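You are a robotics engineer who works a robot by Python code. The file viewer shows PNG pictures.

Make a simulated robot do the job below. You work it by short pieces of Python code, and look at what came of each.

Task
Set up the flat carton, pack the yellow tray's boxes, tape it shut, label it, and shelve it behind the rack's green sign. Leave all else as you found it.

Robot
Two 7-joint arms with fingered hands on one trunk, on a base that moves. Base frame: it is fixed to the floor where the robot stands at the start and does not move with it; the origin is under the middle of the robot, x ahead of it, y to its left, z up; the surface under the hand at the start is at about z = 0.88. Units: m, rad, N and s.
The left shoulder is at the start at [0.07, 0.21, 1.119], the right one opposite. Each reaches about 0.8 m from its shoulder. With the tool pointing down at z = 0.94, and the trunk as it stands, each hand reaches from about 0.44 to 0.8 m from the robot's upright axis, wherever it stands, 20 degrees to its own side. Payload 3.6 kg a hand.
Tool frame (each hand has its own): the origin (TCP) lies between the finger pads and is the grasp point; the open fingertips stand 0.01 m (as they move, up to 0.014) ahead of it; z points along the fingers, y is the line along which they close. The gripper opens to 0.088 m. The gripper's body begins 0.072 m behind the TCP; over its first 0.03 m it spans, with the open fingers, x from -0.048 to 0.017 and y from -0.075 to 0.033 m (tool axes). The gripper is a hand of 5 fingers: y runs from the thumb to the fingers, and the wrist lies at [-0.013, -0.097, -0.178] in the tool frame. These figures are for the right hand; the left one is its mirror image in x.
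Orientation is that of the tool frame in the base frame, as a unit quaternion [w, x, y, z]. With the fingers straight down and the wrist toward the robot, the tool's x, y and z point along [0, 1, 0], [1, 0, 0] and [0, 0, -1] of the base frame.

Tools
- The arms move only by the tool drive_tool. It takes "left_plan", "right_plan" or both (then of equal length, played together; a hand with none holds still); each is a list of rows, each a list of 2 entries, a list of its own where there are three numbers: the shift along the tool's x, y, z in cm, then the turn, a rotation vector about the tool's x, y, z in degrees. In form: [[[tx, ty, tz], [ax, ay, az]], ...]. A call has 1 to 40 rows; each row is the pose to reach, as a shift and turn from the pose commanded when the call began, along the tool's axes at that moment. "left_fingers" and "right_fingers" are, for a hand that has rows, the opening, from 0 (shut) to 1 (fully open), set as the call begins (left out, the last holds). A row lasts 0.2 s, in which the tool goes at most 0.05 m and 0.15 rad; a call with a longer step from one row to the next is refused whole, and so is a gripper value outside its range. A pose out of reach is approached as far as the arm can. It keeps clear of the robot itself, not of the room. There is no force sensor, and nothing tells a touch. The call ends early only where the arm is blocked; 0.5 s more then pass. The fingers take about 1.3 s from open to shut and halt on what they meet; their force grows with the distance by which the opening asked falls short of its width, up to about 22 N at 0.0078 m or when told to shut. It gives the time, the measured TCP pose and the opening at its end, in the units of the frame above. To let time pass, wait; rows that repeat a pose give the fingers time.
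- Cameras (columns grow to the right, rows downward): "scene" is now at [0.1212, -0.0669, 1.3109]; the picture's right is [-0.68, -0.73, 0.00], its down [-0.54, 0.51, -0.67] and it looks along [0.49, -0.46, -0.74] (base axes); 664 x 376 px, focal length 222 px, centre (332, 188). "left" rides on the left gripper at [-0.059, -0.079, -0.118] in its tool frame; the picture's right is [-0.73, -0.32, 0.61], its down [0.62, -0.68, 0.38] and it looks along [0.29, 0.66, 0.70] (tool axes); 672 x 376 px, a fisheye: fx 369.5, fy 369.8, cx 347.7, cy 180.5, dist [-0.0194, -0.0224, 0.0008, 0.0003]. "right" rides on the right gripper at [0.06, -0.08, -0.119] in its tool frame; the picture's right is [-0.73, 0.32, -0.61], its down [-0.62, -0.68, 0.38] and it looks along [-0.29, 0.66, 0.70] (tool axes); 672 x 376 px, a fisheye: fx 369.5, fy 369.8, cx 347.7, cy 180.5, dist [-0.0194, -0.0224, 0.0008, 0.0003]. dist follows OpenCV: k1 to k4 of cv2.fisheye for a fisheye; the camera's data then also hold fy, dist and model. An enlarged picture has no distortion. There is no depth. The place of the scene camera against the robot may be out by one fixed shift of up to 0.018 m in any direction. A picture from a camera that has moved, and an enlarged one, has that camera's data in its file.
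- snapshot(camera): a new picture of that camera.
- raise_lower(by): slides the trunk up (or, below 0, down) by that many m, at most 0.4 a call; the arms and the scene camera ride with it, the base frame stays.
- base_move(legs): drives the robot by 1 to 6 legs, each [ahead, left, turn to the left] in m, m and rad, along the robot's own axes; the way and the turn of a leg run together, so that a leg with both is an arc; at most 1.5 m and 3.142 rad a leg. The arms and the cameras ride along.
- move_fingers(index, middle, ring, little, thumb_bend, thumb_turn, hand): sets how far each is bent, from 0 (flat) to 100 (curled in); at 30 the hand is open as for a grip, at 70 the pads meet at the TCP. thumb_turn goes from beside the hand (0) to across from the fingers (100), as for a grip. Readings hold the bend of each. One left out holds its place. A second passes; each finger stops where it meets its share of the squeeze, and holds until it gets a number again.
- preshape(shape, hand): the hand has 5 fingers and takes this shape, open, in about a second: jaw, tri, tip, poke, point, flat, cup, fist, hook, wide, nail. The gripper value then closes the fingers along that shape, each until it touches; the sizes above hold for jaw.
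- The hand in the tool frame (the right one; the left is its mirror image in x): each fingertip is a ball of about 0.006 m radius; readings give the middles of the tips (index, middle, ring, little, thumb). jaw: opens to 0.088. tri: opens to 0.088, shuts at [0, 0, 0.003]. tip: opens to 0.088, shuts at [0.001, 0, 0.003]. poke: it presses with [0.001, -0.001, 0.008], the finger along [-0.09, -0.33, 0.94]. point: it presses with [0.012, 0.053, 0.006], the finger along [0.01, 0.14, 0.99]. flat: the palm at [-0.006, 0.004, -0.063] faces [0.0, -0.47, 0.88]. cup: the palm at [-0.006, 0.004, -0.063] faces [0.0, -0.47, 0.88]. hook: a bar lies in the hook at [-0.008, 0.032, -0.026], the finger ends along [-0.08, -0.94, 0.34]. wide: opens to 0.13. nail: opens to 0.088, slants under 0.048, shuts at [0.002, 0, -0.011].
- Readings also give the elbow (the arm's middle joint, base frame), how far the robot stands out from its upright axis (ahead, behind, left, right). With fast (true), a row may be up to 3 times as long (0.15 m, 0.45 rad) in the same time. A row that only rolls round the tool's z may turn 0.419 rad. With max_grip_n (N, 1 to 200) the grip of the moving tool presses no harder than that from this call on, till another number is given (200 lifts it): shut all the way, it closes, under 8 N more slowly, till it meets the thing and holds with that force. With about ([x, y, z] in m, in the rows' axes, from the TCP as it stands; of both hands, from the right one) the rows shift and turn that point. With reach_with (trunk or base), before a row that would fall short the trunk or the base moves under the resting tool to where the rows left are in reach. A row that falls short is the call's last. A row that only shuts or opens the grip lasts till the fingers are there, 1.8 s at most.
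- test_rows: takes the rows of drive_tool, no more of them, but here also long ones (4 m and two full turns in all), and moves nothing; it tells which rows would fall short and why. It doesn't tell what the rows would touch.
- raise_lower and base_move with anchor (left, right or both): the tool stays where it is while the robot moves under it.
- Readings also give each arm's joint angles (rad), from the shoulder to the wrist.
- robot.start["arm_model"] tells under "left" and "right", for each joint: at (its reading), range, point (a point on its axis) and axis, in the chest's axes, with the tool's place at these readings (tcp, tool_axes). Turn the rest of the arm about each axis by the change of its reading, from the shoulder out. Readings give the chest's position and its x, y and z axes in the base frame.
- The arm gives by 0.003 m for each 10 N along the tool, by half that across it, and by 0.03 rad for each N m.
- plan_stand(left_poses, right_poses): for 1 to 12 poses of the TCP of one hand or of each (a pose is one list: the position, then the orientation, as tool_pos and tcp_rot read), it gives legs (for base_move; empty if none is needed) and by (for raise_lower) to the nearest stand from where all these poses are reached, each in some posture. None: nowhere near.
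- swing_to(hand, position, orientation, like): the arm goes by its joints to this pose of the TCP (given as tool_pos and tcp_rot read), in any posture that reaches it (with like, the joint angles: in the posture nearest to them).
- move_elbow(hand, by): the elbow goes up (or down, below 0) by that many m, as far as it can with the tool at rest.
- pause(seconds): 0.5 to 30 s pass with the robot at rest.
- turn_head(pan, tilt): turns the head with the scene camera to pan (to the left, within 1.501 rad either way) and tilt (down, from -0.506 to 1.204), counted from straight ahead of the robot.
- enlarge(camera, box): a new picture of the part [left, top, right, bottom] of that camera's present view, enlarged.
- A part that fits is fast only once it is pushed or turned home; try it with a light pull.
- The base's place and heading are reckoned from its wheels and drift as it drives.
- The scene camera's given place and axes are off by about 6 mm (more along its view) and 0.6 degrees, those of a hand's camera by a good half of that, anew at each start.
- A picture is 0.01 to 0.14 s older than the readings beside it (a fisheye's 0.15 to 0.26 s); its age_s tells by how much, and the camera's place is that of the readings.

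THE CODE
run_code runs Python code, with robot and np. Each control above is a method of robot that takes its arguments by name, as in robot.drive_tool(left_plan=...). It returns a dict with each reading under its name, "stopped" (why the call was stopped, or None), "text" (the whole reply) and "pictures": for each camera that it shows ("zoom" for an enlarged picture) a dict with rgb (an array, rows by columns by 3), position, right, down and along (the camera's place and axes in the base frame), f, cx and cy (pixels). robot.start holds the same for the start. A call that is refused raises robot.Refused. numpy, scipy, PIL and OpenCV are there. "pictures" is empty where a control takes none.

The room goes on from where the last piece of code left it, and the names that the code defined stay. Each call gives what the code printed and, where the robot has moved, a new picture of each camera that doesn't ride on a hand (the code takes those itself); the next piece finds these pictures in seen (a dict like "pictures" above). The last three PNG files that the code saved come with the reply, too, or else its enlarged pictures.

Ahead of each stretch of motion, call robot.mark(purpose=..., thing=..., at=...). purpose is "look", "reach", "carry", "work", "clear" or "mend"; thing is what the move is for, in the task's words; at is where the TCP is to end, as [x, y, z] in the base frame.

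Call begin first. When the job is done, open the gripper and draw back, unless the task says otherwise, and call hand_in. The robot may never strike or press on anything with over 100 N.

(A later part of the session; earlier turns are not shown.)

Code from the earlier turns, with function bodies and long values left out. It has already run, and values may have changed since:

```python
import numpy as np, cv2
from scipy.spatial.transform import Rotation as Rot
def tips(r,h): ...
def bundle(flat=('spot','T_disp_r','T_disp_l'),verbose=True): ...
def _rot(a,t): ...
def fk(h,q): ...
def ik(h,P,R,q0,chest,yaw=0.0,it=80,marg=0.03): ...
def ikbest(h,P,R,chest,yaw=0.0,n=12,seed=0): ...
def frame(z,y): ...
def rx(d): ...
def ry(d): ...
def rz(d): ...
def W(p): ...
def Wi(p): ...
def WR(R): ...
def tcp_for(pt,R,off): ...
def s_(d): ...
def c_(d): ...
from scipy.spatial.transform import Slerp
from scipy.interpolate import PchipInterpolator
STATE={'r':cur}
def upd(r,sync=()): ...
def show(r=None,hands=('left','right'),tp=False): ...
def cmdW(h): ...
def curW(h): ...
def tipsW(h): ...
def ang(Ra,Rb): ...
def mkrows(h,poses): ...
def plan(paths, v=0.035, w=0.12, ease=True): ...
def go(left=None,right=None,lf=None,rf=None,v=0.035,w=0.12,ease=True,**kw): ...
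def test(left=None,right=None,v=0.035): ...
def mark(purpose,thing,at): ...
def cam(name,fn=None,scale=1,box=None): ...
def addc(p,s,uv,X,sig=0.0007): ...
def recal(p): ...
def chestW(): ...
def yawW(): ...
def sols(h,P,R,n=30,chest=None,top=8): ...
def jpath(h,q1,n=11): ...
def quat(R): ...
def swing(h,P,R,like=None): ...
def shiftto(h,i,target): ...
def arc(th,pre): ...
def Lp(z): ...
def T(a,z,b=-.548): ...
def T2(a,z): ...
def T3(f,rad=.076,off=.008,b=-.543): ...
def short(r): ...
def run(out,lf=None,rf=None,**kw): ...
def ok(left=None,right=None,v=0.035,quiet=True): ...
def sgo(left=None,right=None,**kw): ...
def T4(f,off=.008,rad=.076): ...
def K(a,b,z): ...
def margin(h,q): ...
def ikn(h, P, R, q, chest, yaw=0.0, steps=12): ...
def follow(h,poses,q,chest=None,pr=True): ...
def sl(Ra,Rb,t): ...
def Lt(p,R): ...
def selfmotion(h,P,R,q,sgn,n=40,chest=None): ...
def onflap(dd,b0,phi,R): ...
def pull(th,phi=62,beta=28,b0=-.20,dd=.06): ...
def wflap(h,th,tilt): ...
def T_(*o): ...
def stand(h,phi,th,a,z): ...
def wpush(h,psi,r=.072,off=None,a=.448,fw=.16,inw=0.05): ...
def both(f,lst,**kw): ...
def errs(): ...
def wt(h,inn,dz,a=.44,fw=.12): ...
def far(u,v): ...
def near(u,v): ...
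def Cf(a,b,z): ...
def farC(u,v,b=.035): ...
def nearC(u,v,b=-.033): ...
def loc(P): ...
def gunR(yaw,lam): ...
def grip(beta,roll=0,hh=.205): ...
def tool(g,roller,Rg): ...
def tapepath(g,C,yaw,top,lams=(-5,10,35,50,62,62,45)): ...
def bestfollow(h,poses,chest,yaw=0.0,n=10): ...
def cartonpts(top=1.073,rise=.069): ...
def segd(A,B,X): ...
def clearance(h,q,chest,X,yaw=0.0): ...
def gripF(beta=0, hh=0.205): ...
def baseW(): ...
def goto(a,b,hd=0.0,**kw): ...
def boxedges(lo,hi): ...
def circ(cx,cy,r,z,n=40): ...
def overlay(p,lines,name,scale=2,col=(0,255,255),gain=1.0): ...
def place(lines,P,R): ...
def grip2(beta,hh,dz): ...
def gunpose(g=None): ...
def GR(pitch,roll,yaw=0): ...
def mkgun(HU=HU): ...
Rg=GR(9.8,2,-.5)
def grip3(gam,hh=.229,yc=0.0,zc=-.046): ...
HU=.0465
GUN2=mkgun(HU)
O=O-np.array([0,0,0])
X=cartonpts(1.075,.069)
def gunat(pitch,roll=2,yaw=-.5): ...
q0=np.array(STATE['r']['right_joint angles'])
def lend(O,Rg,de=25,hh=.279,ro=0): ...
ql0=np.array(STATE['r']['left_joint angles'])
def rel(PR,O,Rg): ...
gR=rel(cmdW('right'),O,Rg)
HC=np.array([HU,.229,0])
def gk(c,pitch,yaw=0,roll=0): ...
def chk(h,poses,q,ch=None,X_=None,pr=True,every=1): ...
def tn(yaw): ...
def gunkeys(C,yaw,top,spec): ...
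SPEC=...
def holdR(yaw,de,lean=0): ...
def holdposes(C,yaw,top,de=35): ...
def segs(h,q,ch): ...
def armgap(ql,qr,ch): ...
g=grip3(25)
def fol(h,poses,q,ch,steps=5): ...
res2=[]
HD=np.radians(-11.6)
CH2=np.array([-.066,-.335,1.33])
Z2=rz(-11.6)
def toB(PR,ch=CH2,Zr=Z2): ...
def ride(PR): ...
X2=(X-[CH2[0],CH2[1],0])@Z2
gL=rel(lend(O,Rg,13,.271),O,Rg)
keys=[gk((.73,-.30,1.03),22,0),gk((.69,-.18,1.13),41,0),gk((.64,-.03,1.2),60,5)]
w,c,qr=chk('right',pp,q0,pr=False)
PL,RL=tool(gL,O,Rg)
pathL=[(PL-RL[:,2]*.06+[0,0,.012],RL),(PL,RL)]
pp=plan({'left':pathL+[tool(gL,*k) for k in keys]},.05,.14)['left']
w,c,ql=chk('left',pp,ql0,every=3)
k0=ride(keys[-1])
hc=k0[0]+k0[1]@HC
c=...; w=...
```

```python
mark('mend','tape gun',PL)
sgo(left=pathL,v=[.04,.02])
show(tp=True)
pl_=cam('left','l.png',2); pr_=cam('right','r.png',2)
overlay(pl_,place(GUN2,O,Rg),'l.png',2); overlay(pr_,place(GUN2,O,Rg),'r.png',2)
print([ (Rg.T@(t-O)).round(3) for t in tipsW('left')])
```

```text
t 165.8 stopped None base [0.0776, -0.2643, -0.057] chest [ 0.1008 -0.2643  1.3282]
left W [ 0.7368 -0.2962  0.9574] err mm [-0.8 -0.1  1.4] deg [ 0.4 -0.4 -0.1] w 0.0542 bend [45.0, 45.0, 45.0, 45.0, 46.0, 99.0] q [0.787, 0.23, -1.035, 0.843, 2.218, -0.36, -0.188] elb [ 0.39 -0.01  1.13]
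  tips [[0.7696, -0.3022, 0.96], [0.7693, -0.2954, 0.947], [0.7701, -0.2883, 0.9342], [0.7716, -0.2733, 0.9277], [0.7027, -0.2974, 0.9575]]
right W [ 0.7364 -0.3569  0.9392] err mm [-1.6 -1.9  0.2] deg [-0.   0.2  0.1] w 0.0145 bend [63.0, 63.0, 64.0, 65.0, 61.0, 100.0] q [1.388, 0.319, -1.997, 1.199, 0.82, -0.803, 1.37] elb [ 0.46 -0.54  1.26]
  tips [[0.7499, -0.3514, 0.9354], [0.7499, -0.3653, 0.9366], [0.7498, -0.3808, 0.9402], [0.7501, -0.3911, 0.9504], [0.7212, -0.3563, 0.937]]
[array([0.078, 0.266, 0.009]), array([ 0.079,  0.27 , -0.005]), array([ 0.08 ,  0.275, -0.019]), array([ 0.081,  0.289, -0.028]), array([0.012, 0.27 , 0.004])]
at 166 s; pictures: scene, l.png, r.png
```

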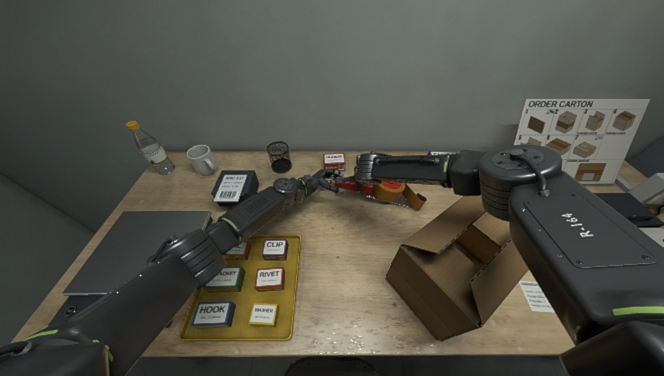

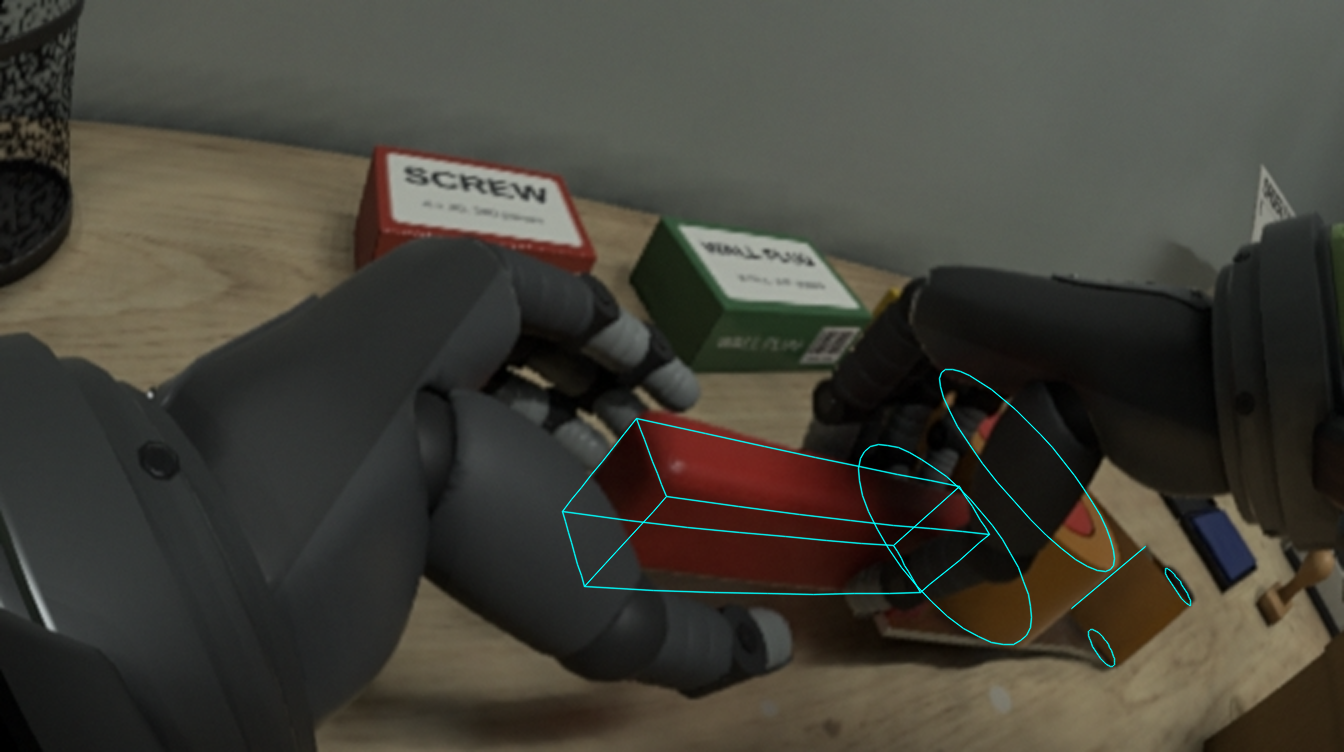

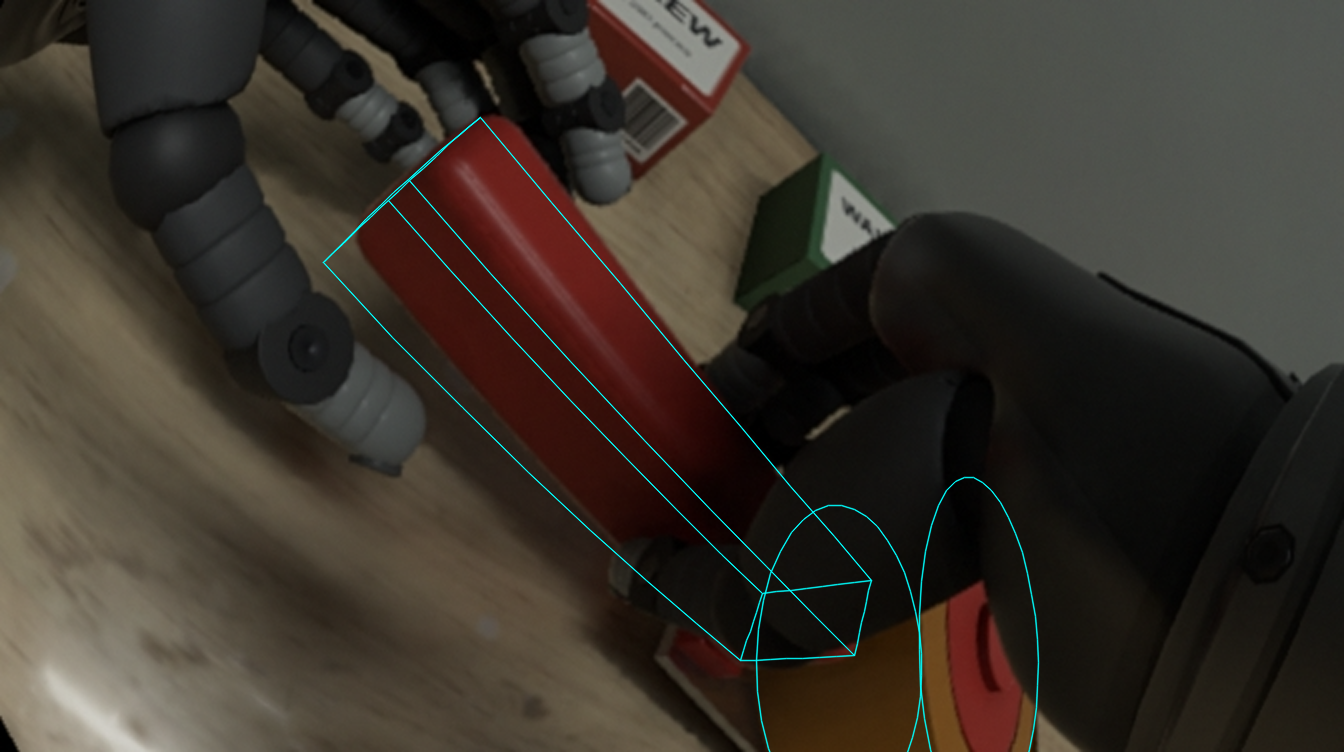

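```python
def gunrows(keys,k0,v=.03,w=.10,pt=None):
    pt=HC if pt is None else pt
    ks=[k0]+list(keys); cs=[k[0]+k[1]@pt for k in ks]
    d=[max(np.linalg.norm(cs[i+1]-cs[i])/v,ang(ks[i][1],ks[i+1][1])/w)+1e-3 for i in range(len(ks)-1)]
    T=np.r_[0,np.cumsum(d)]; N=int(np.ceil(T[-1]))+1; wt=np.ones(N)
    if N>3: wt[0]=.5;wt[-1]=.5
    ts=np.minimum(np.cumsum(wt)/wt.sum()*T[-1],T[-1])
    Cs=PchipInterpolator(T,np.array(cs))(ts); Rs=Slerp(T,Rot.from_matrix([k[1] for k in ks]))(ts).as_matrix()
    return [(c-R@pt,R) for c,R in zip(Cs,Rs)]
def okrows(out):
    N=len(next(iter(out.values()))); idx=np.unique(np.linspace(0,N-1,min(N,40)).round().astype(int))
    r=robot.test_rows(**{h+'_plan':mkrows(h,[p[i] for i in idx]) for h,p in out.items()})
    good='every row is in reach' in r['text']
    if not good: print(N,'rows:',r['text'].split('\n')[0][:500])
    return good
run({'left':[cmdW('left')]},0.0,None,max_grip_n=200)
show()
gL=rel(cmdW('left'),O,Rg); gR=rel(cmdW('right'),O,Rg)
rows=gunrows(keys,(O,Rg)); out={'left':[tool(gL,*k) for k in rows],'right':[tool(gR,*k) for k in rows]}
print(len(rows),okrows(out))
pl_=cam('left','l.png',2); pr_=cam('right','r.png',2)
```

```text
t 168.0 stopped None base [0.0776, -0.2643, -0.057] chest [ 0.1007 -0.2644  1.3282]
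left W [ 0.7367 -0.2962  0.9573] err mm [-0.9 -0.1  1.3] deg [ 0.3 -0.4 -0.3] w 0.0199 bend [62.0, 62.0, 63.0, 46.0, 61.0, 100.0] q [0.785, 0.23, -1.035, 0.841, 2.218, -0.361, -0.192] elb [ 0.39 -0.01  1.13]
right W [ 0.7363 -0.3568  0.9394] err mm [-1.7 -1.8  0.4] deg [-0.   0.2  0.1] w 0.0145 bend [64.0, 63.0, 64.0, 65.0, 61.0, 100.0] q [1.388, 0.319, -1.997, 1.199, 0.822, -0.803, 1.367] elb [ 0.46 -0.54  1.26]
16 True
at 168 s; pictures: scene, l.png, r.png
```

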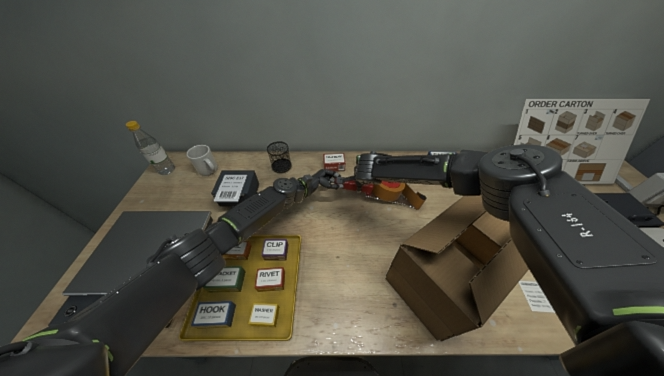

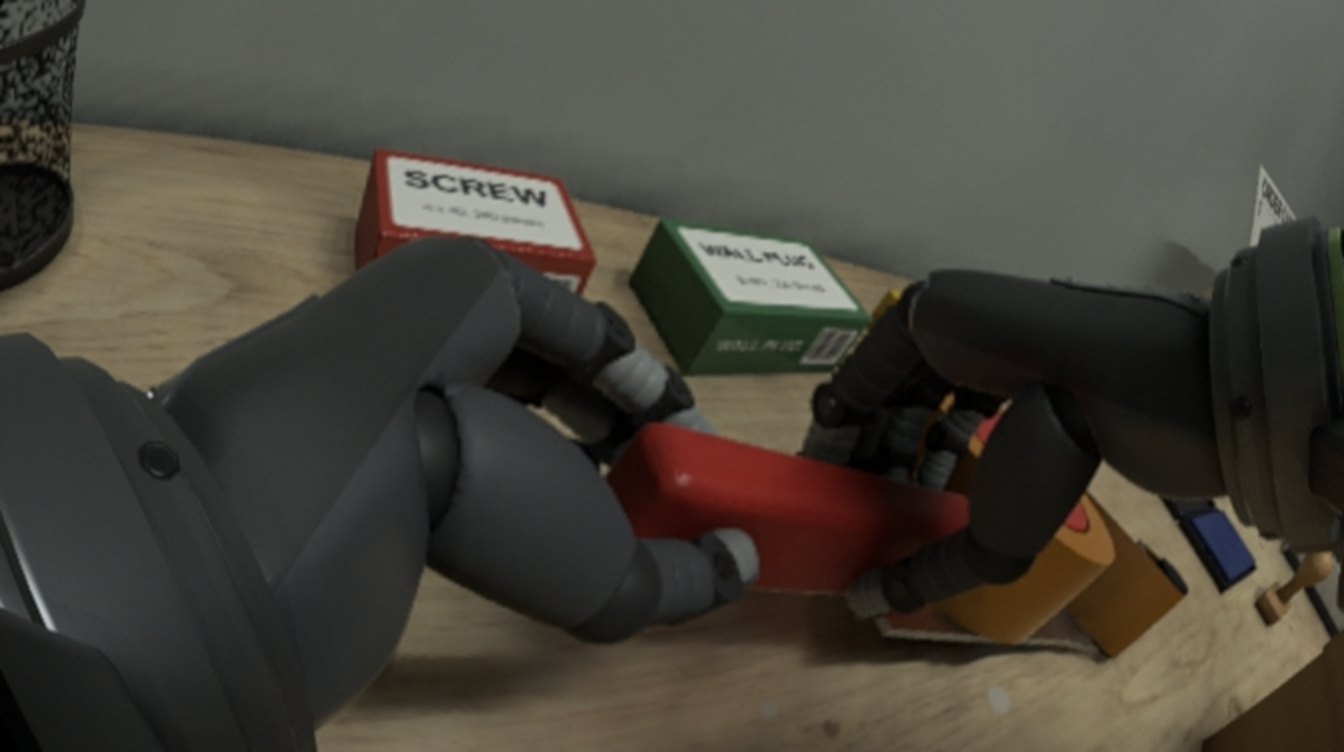

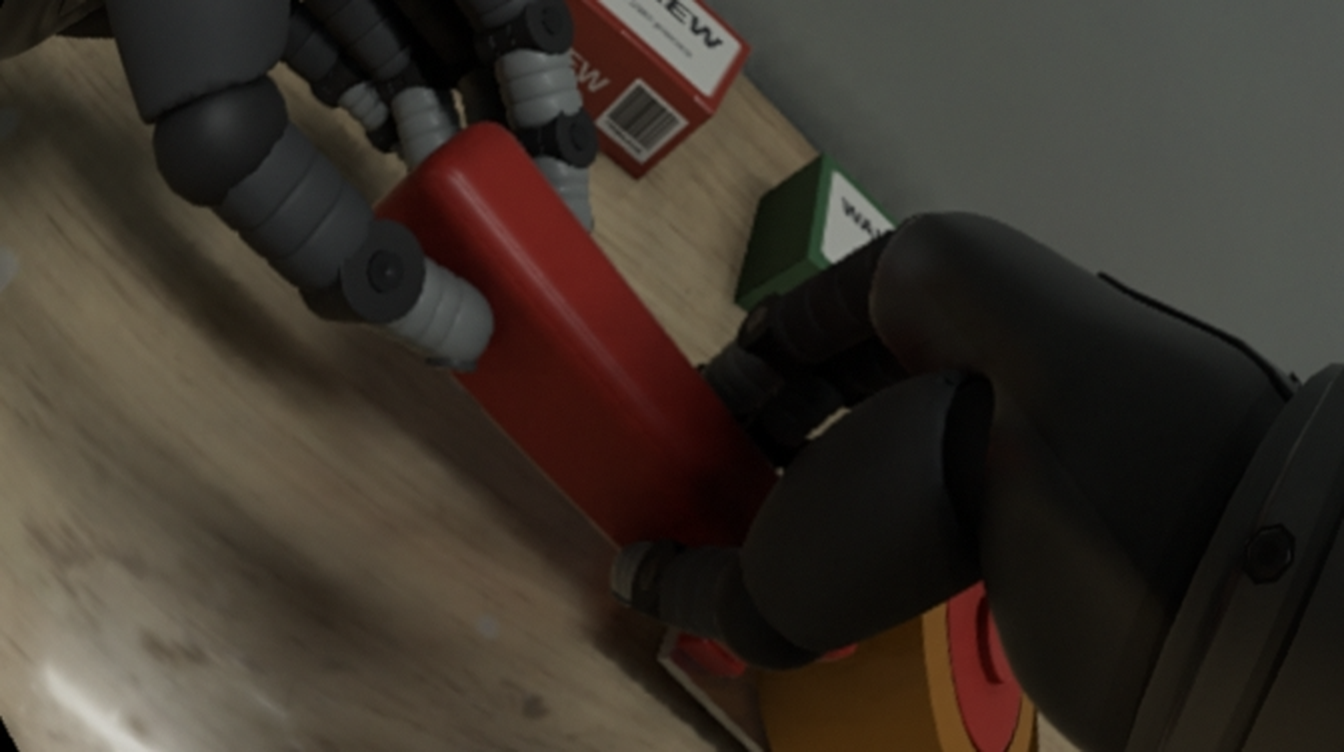

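```python
mark('carry','tape gun',out['right'][-1][0])
run(out); GK=rows[-1]
show()
ps=cam('scene','s.png',2); pl_=cam('left'); pr_=cam('right')
overlay(ps,place(GUN2,*GK),'s.png',2); overlay(pl_,place(GUN2,*GK),'l.png',2); overlay(pr_,place(GUN2,*GK),'r.png',2)
```

```text
t 172.2 stopped None base [0.0776, -0.2643, -0.057] chest [ 0.1002 -0.2612  1.3274]
left W [ 0.638  -0.0131  1.2399] err mm [-0.4 -1.4  2. ] deg [-0.2  0.   0.1] w 0.0186 bend [61.0, 62.0, 67.0, 45.0, 62.0, 100.0] q [1.497, 1.168, -1.218, 1.944, 1.312, -1.227, 0.986] elb [0.31 0.22 1.33]
right W [ 0.6413 -0.0371  1.1817] err mm [-0.5 -1.  -0.1] deg [ 0.  -0.3  0.3] w 0.0144 bend [65.0, 65.0, 64.0, 67.0, 61.0, 100.0] q [1.471, 0.072, -1.567, 1.485, 0.721, -0.756, 1.967] elb [ 0.47 -0.47  1.3 ]
at 172 s; pictures: scene, s.png, l.png, r.png
```

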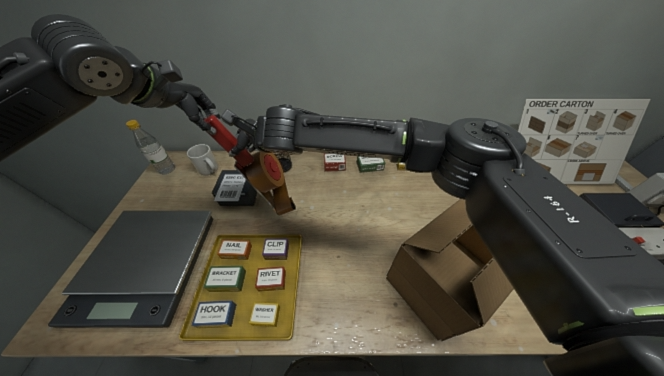

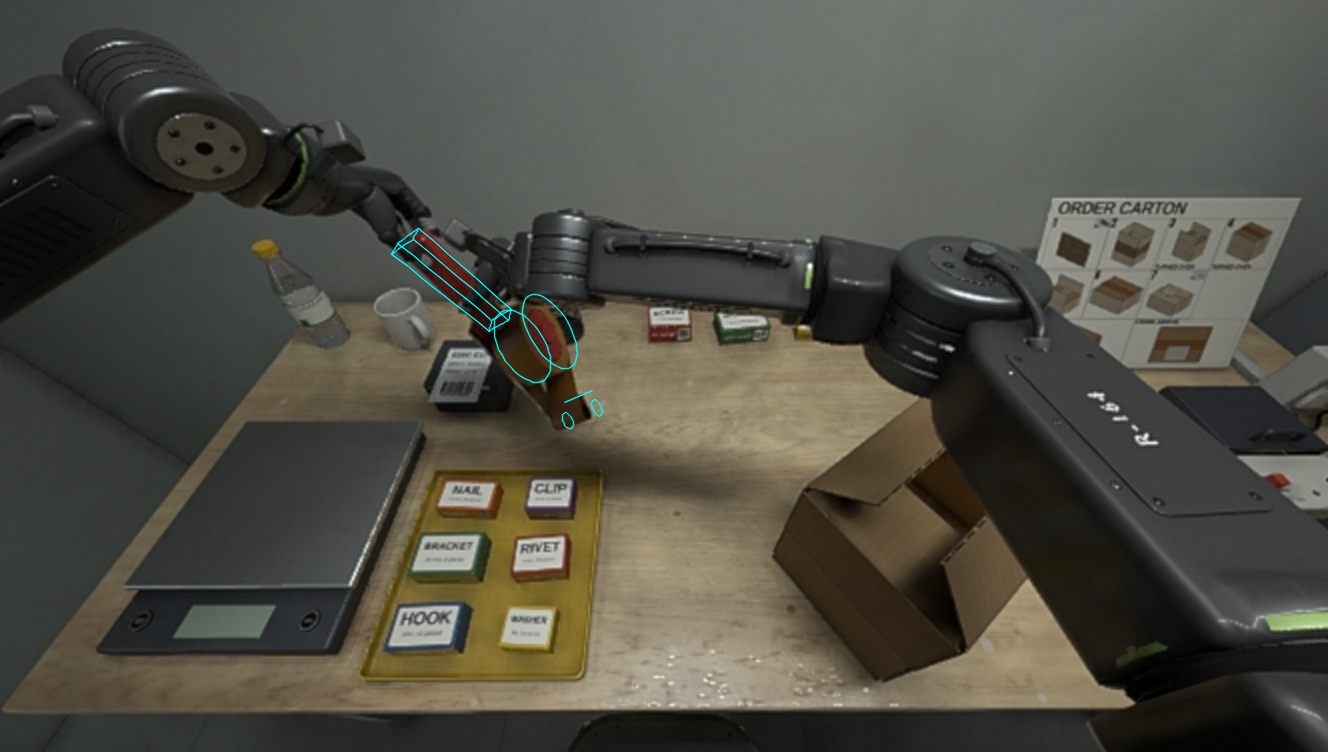

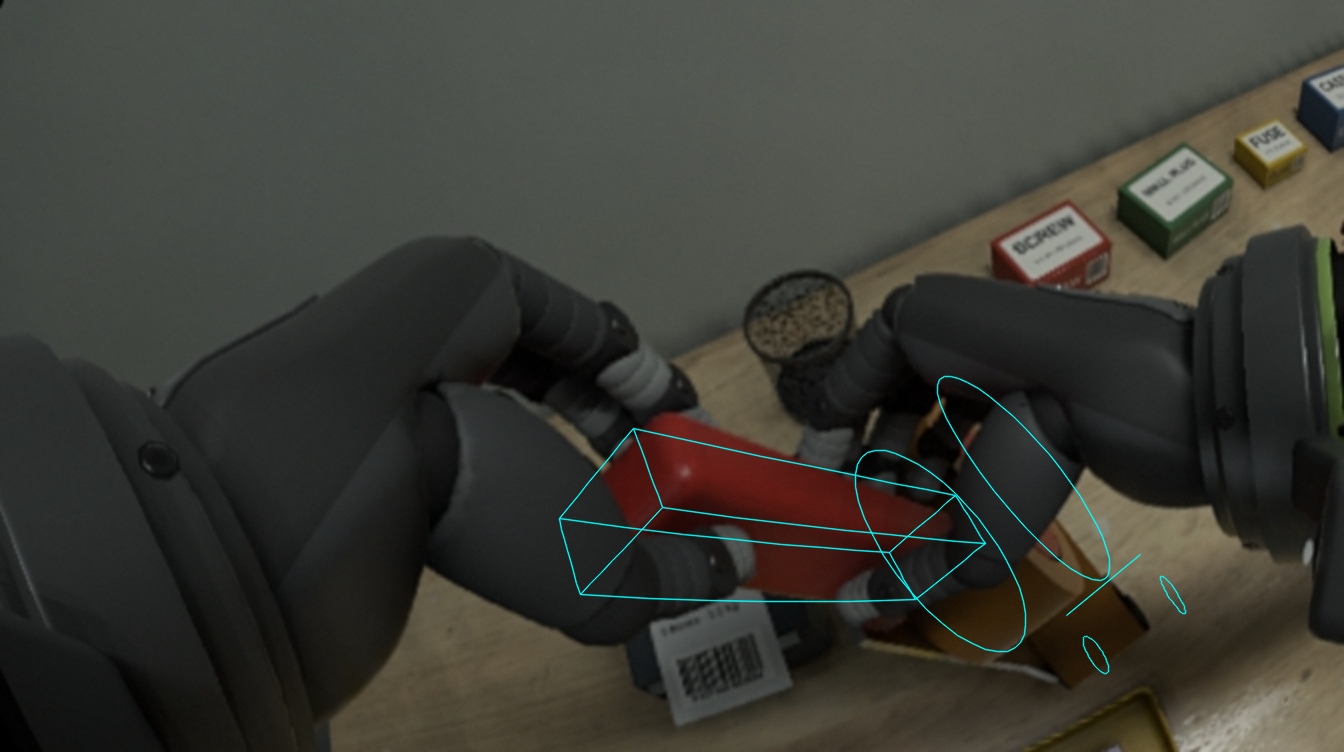

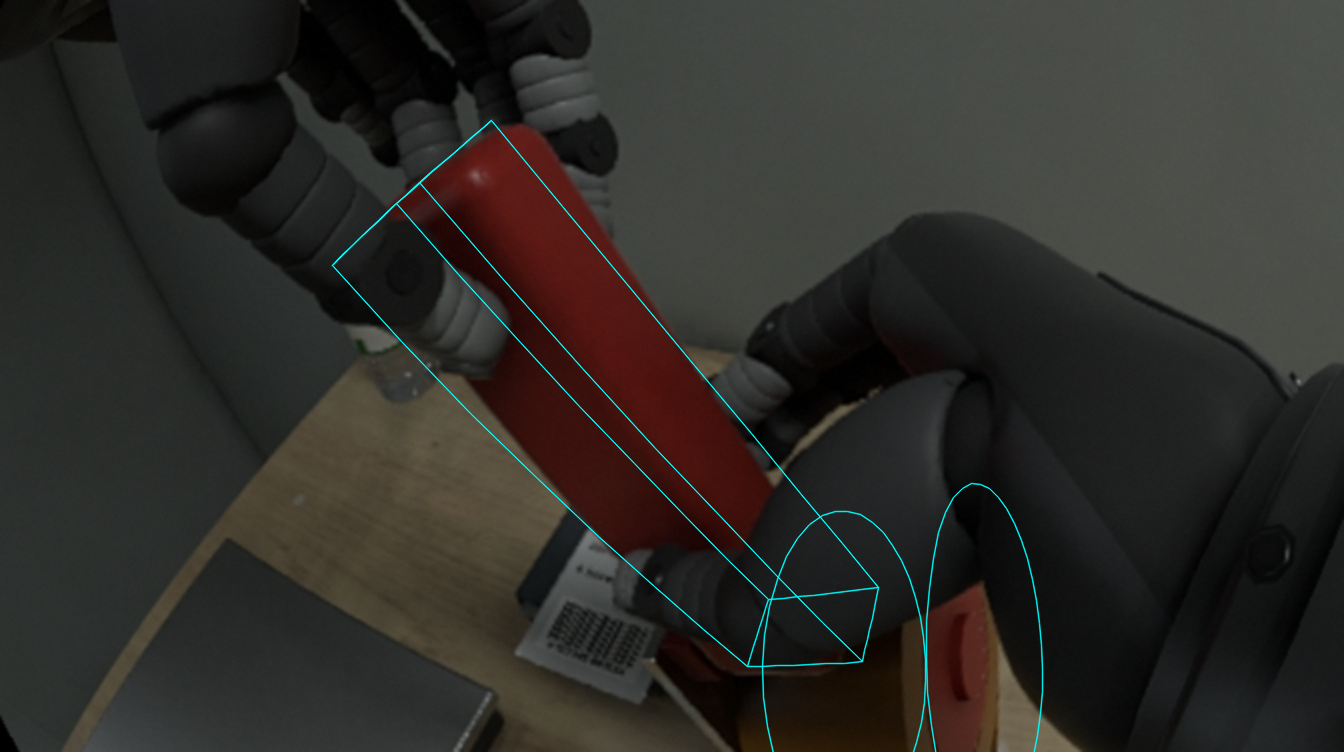

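```python
def basetf():
    p,h=baseW(); return p,_rot([0,0,1],h)
b0=basetf()
mark('carry','tape gun',ride(cmdW('right'))[0])
goto(-.073,-.333,HD); b1=basetf()
GK=(b1[1]@b0[1].T@(GK[0]-b0[0])+b1[0],b1[1]@b0[1].T@GK[1])
show(); print(baseW(),yawW())
ps=cam('scene','s.png',2)
overlay(ps,place(GUN2,*GK)+[np.array([Cf(sa*.091,sb*.131,z) for sa,sb in((1,1),(1,-1),(-1,-1),(-1,1),(1,1))]) for z in(.88,1.073)],'s.png',2)
pl_=cam('left'); pr_=cam('right')
overlay(pl_,place(GUN2,*GK),'l.png',2); overlay(pr_,place(GUN2,*GK),'r.png',2)
```

```text
t 174.2 stopped None base [-0.0932, -0.331, -0.268] chest [-0.0704 -0.3363  1.3275]
left W [ 0.5043 -0.2022  1.2419] err mm [0. 0. 0.] deg [0. 0. 0.] w 0.0183 bend [61.0, 62.0, 67.0, 45.0, 62.0, 100.0] q [1.499, 1.169, -1.216, 1.946, 1.311, -1.229, 0.986] elb [0.24 0.09 1.33]
right W [ 0.5057 -0.2232  1.1841] err mm [0. 0. 0.] deg [0. 0. 0.] w 0.014 bend [65.0, 65.0, 64.0, 67.0, 61.0, 100.0] q [1.47, 0.072, -1.567, 1.487, 0.717, -0.757, 1.969] elb [ 0.25 -0.61  1.3 ]
(array([-0.074 , -0.3358,  0.    ]), -0.21040000000000003) -0.21040000000000003
at 174 s; pictures: scene, s.png, l.png, r.png
```

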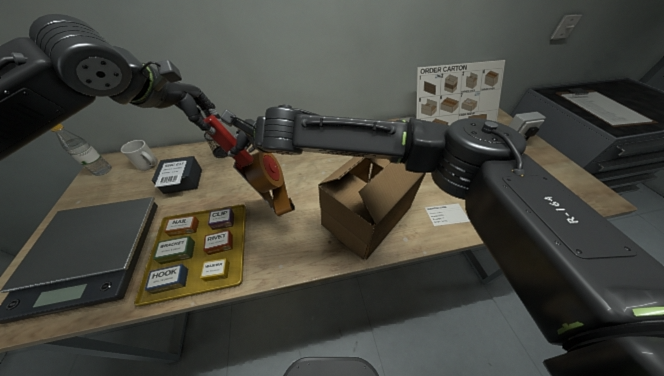

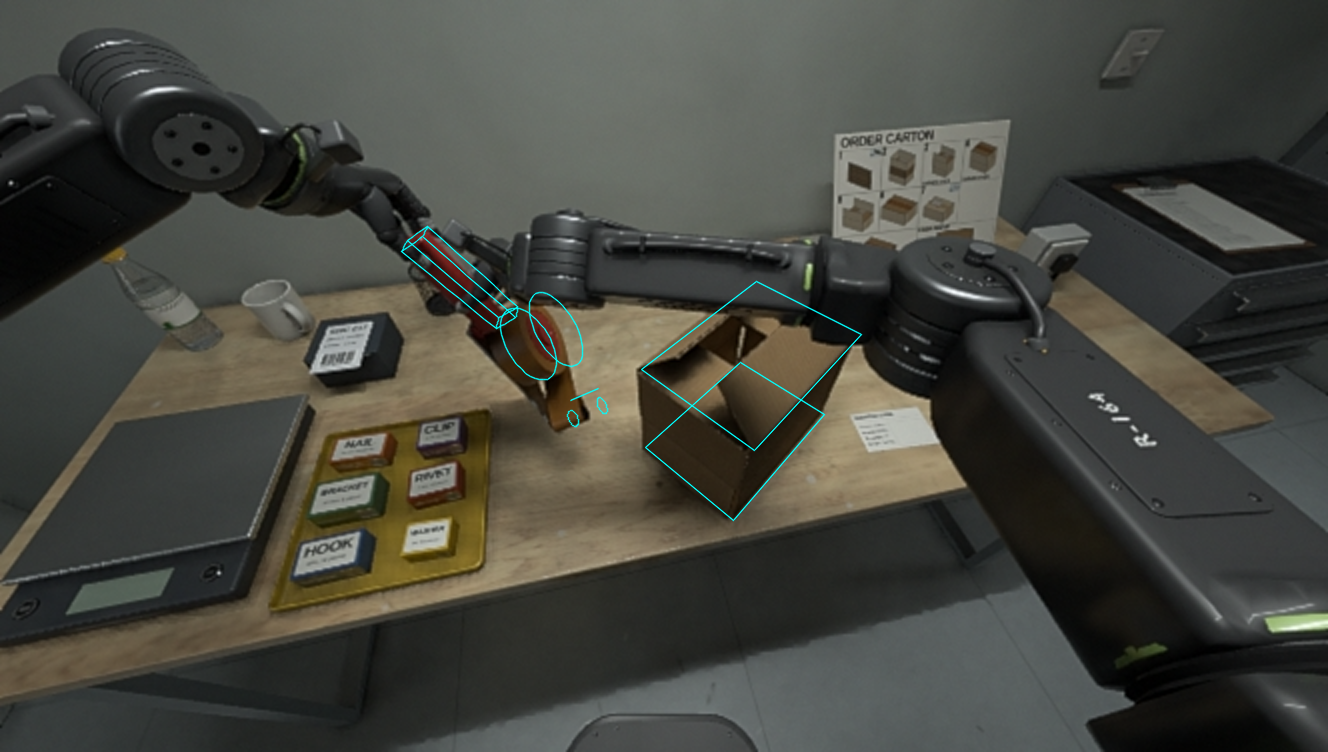

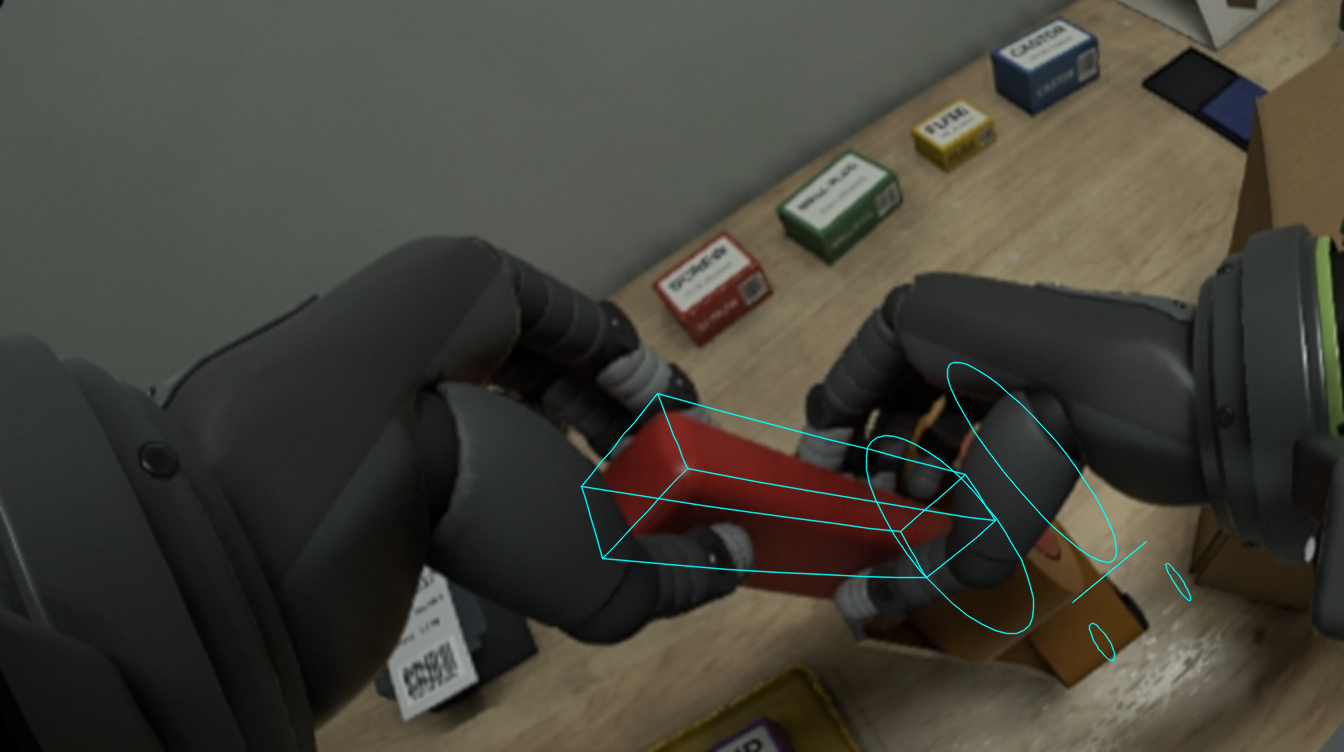

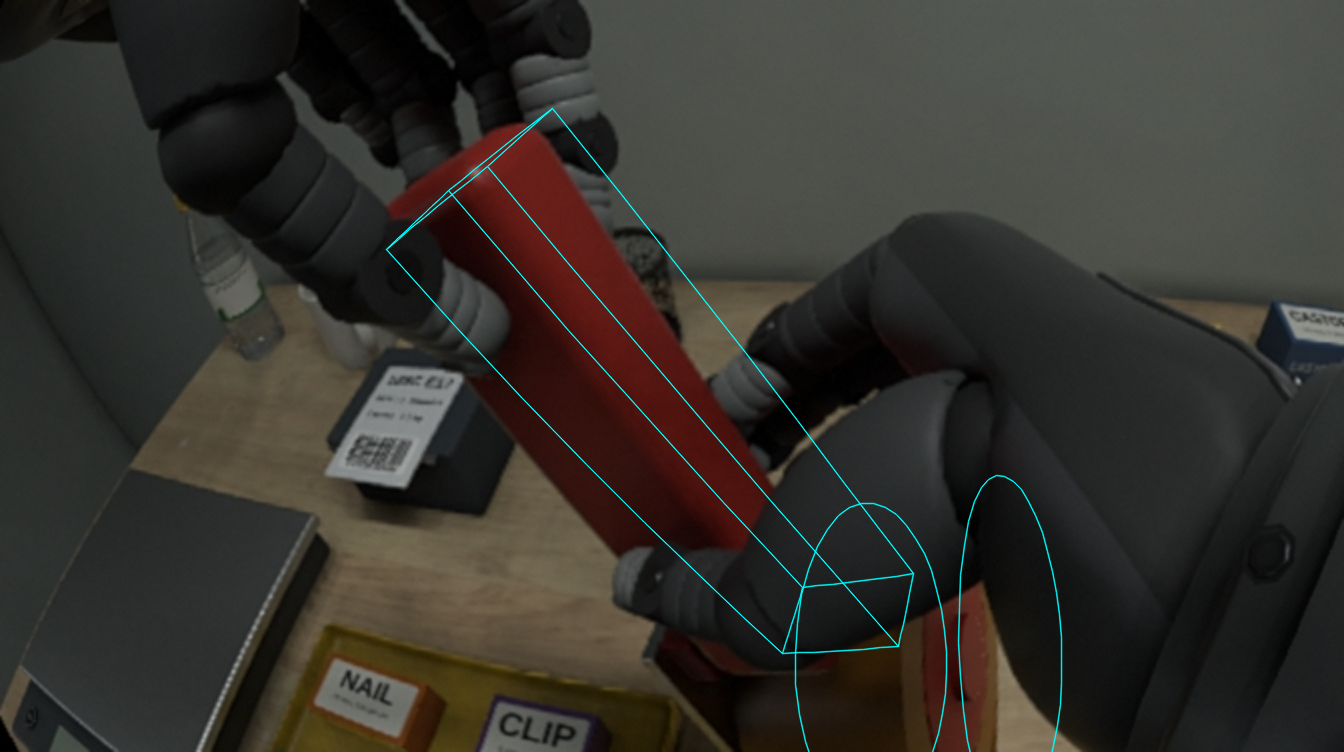

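```python
PCORN=GR(9.8,2,-.5).T@(np.array([.7194,-.3838,.9054])-np.array([.6886,-.5625,.9085])); print(PCORN)
def fromhand(h,g):
    P,R=curW(h); Rg=R@g[1].T; return P-Rg@g[0],Rg
def tweak(K,dp=(0,0,0),dr=(0,0,0),pt=(HU,.26,0)):
    O,Rg=K; R2=Rg@Rot.from_rotvec(np.radians(dr)).as_matrix(); pt=np.array(pt); return O+Rg@(pt+np.array(dp))-R2@pt,R2
p1=cam('left','l.png',1,box=[420,200,600,376]); p2=cam('scene','s.png',1,box=[190,100,320,230])
K=tweak(fromhand('left',gL),(0,0,0),(4,0,0))
overlay(p1,place(GUN2,*K),'l.png',1); overlay(p2,place(GUN2,*K),'s.png',1);overlay(pr_,place(GUN2,*K),'r.png',2)
```

```text
[ 0.0304  0.1758 -0.0325]
at 174 s; pictures: l.png, s.png, r.png
```

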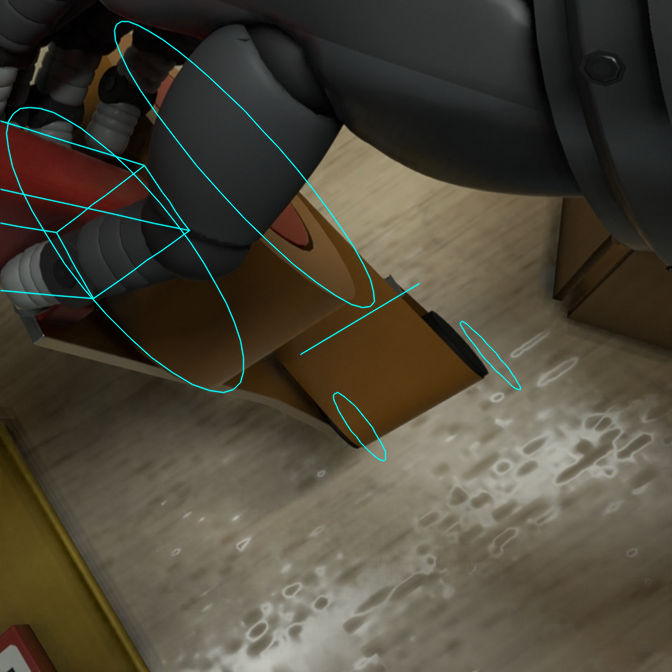

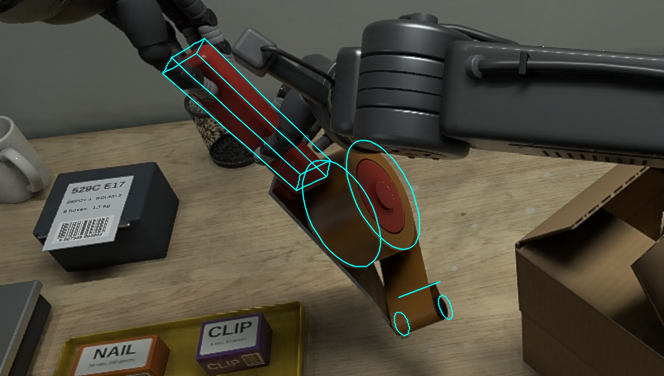

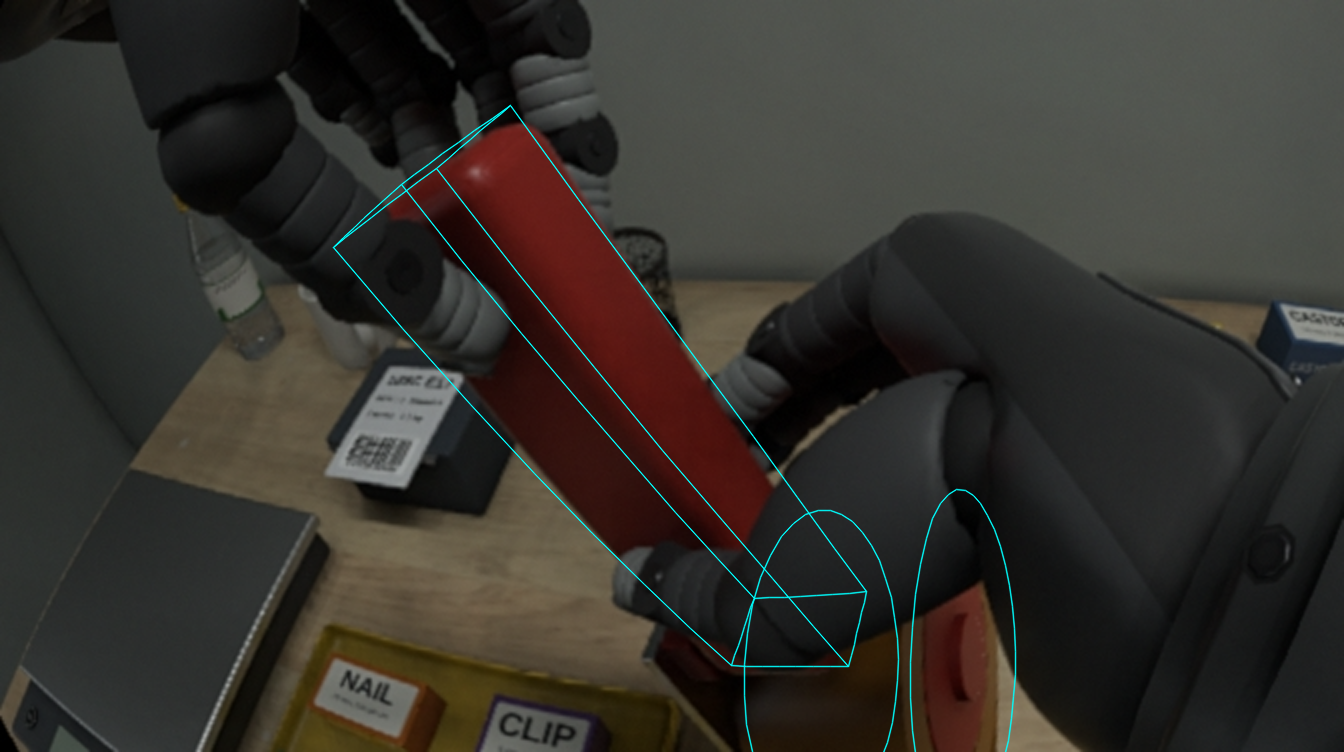

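```python
K=tweak(fromhand('left',gL),(0.001,-.002,0),(5.5,0,-1.0))
gL=rel(cmdW('left'),*K); gR=rel(cmdW('right'),*K)
print('pitch',np.degrees(np.arcsin(K[1][2,1])),'yaw',np.degrees(np.arctan2(K[1][1,0],K[1][0,0])),K[0]+K[1]@HC)
def chkW(h,poses,q=None,steps=1,pr=False,X_=None):
    q=np.array(STATE['r'][h+'_joint angles']) if q is None else q; ch=chestW(); yw=yawW(); X_=X if X_ is None else X_; w=9;c=9
    for P,R in poses:
        q,e,pts=ikn(h,P,R,np.array(q),ch,yw,steps=steps); mg=margin(h,q).min() if e<1.5e-3 else -10*e; cl=clearance(h,q,ch,X_,yw); w=min(w,mg); c=min(c,min(cl))
        if pr: print('  ',h[0],q.round(2),round(mg,2),'elb',pts[3].round(2),cl)
    return round(float(w),2),round(float(c),3),q
res=[]
for a in (.42,.46,.5):
  for b in (-.27,-.23,-.19):
    for z in (1.17,1.21):
      for yw in (-22,-10,2):
        k1=gk((a,b,z),85,yw)
        wr,cr,qr2=chkW('right',[tool(gR,*k1),tool(grip3(12),*k1),tool(grip3(25),*k1)])
        wl,cl,ql2=chkW('left',[tool(gL,*k1)],steps=3)
        res.append((min(wr,wl,cr*6),wr,wl,cr,a,b,z,yw,qr2.round(2).tolist()))
for r in sorted(res,reverse=True)[:10]: print(r)
```

```text
pitch 65.45031919253144 yaw -7.20889573150758 [ 0.503 -0.219  1.201]
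(0.198, 0.31, 0.2, 0.033, 0.46, -0.23, 1.21, 2, [0.71, -0.09, -1.08, 1.62, -0.28, -0.69, 2.31])
(0.19, 0.46, 0.19, 0.044, 0.42, -0.27, 1.21, 2, [0.63, 0.05, -1.08, 1.87, -0.26, -0.77, 2.27])
(0.19, 0.36, 0.19, 0.04, 0.42, -0.27, 1.17, -10, [0.48, -0.04, -1.07, 1.78, -0.62, -0.84, 2.4])
(0.19, 0.34, 0.19, 0.04, 0.46, -0.27, 1.21, -10, [0.68, -0.06, -1.08, 1.7, -0.47, -0.88, 2.43])
(0.18, 0.37, 0.18, 0.059, 0.42, -0.27, 1.21, -10, [0.61, -0.03, -1.11, 1.85, -0.51, -0.97, 2.41])
(0.16, 0.28, 0.16, 0.051, 0.46, -0.27, 1.21, -22, [0.73, -0.12, -1.17, 1.63, -0.63, -1.13, 2.6])
(0.16, 0.23, 0.16, 0.048, 0.46, -0.23, 1.21, -10, [0.69, -0.17, -1.11, 1.59, -0.54, -0.89, 2.47])
(0.15000000000000002, 0.35, 0.16, 0.025, 0.42, -0.23, 1.17, 2, [0.56, -0.05, -1.12, 1.71, -0.43, -0.68, 2.35])
(0.15, 0.34, 0.15, 0.051, 0.42, -0.23, 1.21, 2, [0.64, -0.06, -1.12, 1.77, -0.33, -0.79, 2.31])
(0.15, 0.27, 0.15, 0.063, 0.42, -0.23, 1.21, -10, [0.63, -0.14, -1.16, 1.73, -0.57, -0.99, 2.45])
at 174 s; pictures: none, as the robot has not moved
```

```python
k1=gk((.45,-.25,1.21),85,-2)
rows=gunrows([k1],K); out={'left':[tool(gL,*k) for k in rows],'right':[tool(gR,*k) for k in rows]}
full={'left':out['left']+[out['left'][-1]]*2,'right':out['right']+[tool(grip3(12),*k1),tool(grip3(25),*k1)]}
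if okrows(full):
    mark('mend','tape gun',out['right'][-1][0]); run(out); show()
    K=fromhand('left',gL)
    ps=cam('scene'); pl_=cam('left'); pr_=cam('right')
    overlay(ps,place(GUN2,*K),'s.png',2); overlay(pl_,place(GUN2,*K),'l.png',2); overlay(pr_,place(GUN2,*K),'r.png',2)
    print([ (K[1].T@(t-K[0])).round(3) for t in tipsW('left')])
```

```text
t 175.8 stopped None base [-0.0931, -0.3309, -0.268] chest [-0.0689 -0.3367  1.3282]
left W [ 0.4538 -0.2477  1.2533] err mm [ 5.   0.2 -0.9] deg [-0.   0.3  0.1] w 0.0196 bend [62.0, 63.0, 67.0, 45.0, 62.0, 100.0] q [2.159, 0.913, -1.894, 2.128, 1.29, -1.414, 1.382] elb [0.26 0.04 1.44]
right W [ 0.4544 -0.2469  1.1917] err mm [ 0.9  1.3 -1.2] deg [-0.3 -0.2  0.1] w 0.014 bend [64.0, 65.0, 64.0, 67.0, 61.0, 100.0] q [1.213, 0.297, -1.426, 1.773, 0.433, -0.555, 2.136] elb [ 0.22 -0.67  1.23]
[array([0.06 , 0.27 , 0.007]), array([ 0.06 ,  0.272, -0.007]), array([ 0.056,  0.276, -0.021]), array([ 0.079,  0.289, -0.033]), array([0.032, 0.271, 0.003])]
at 176 s; pictures: scene, s.png, l.png, r.png
```

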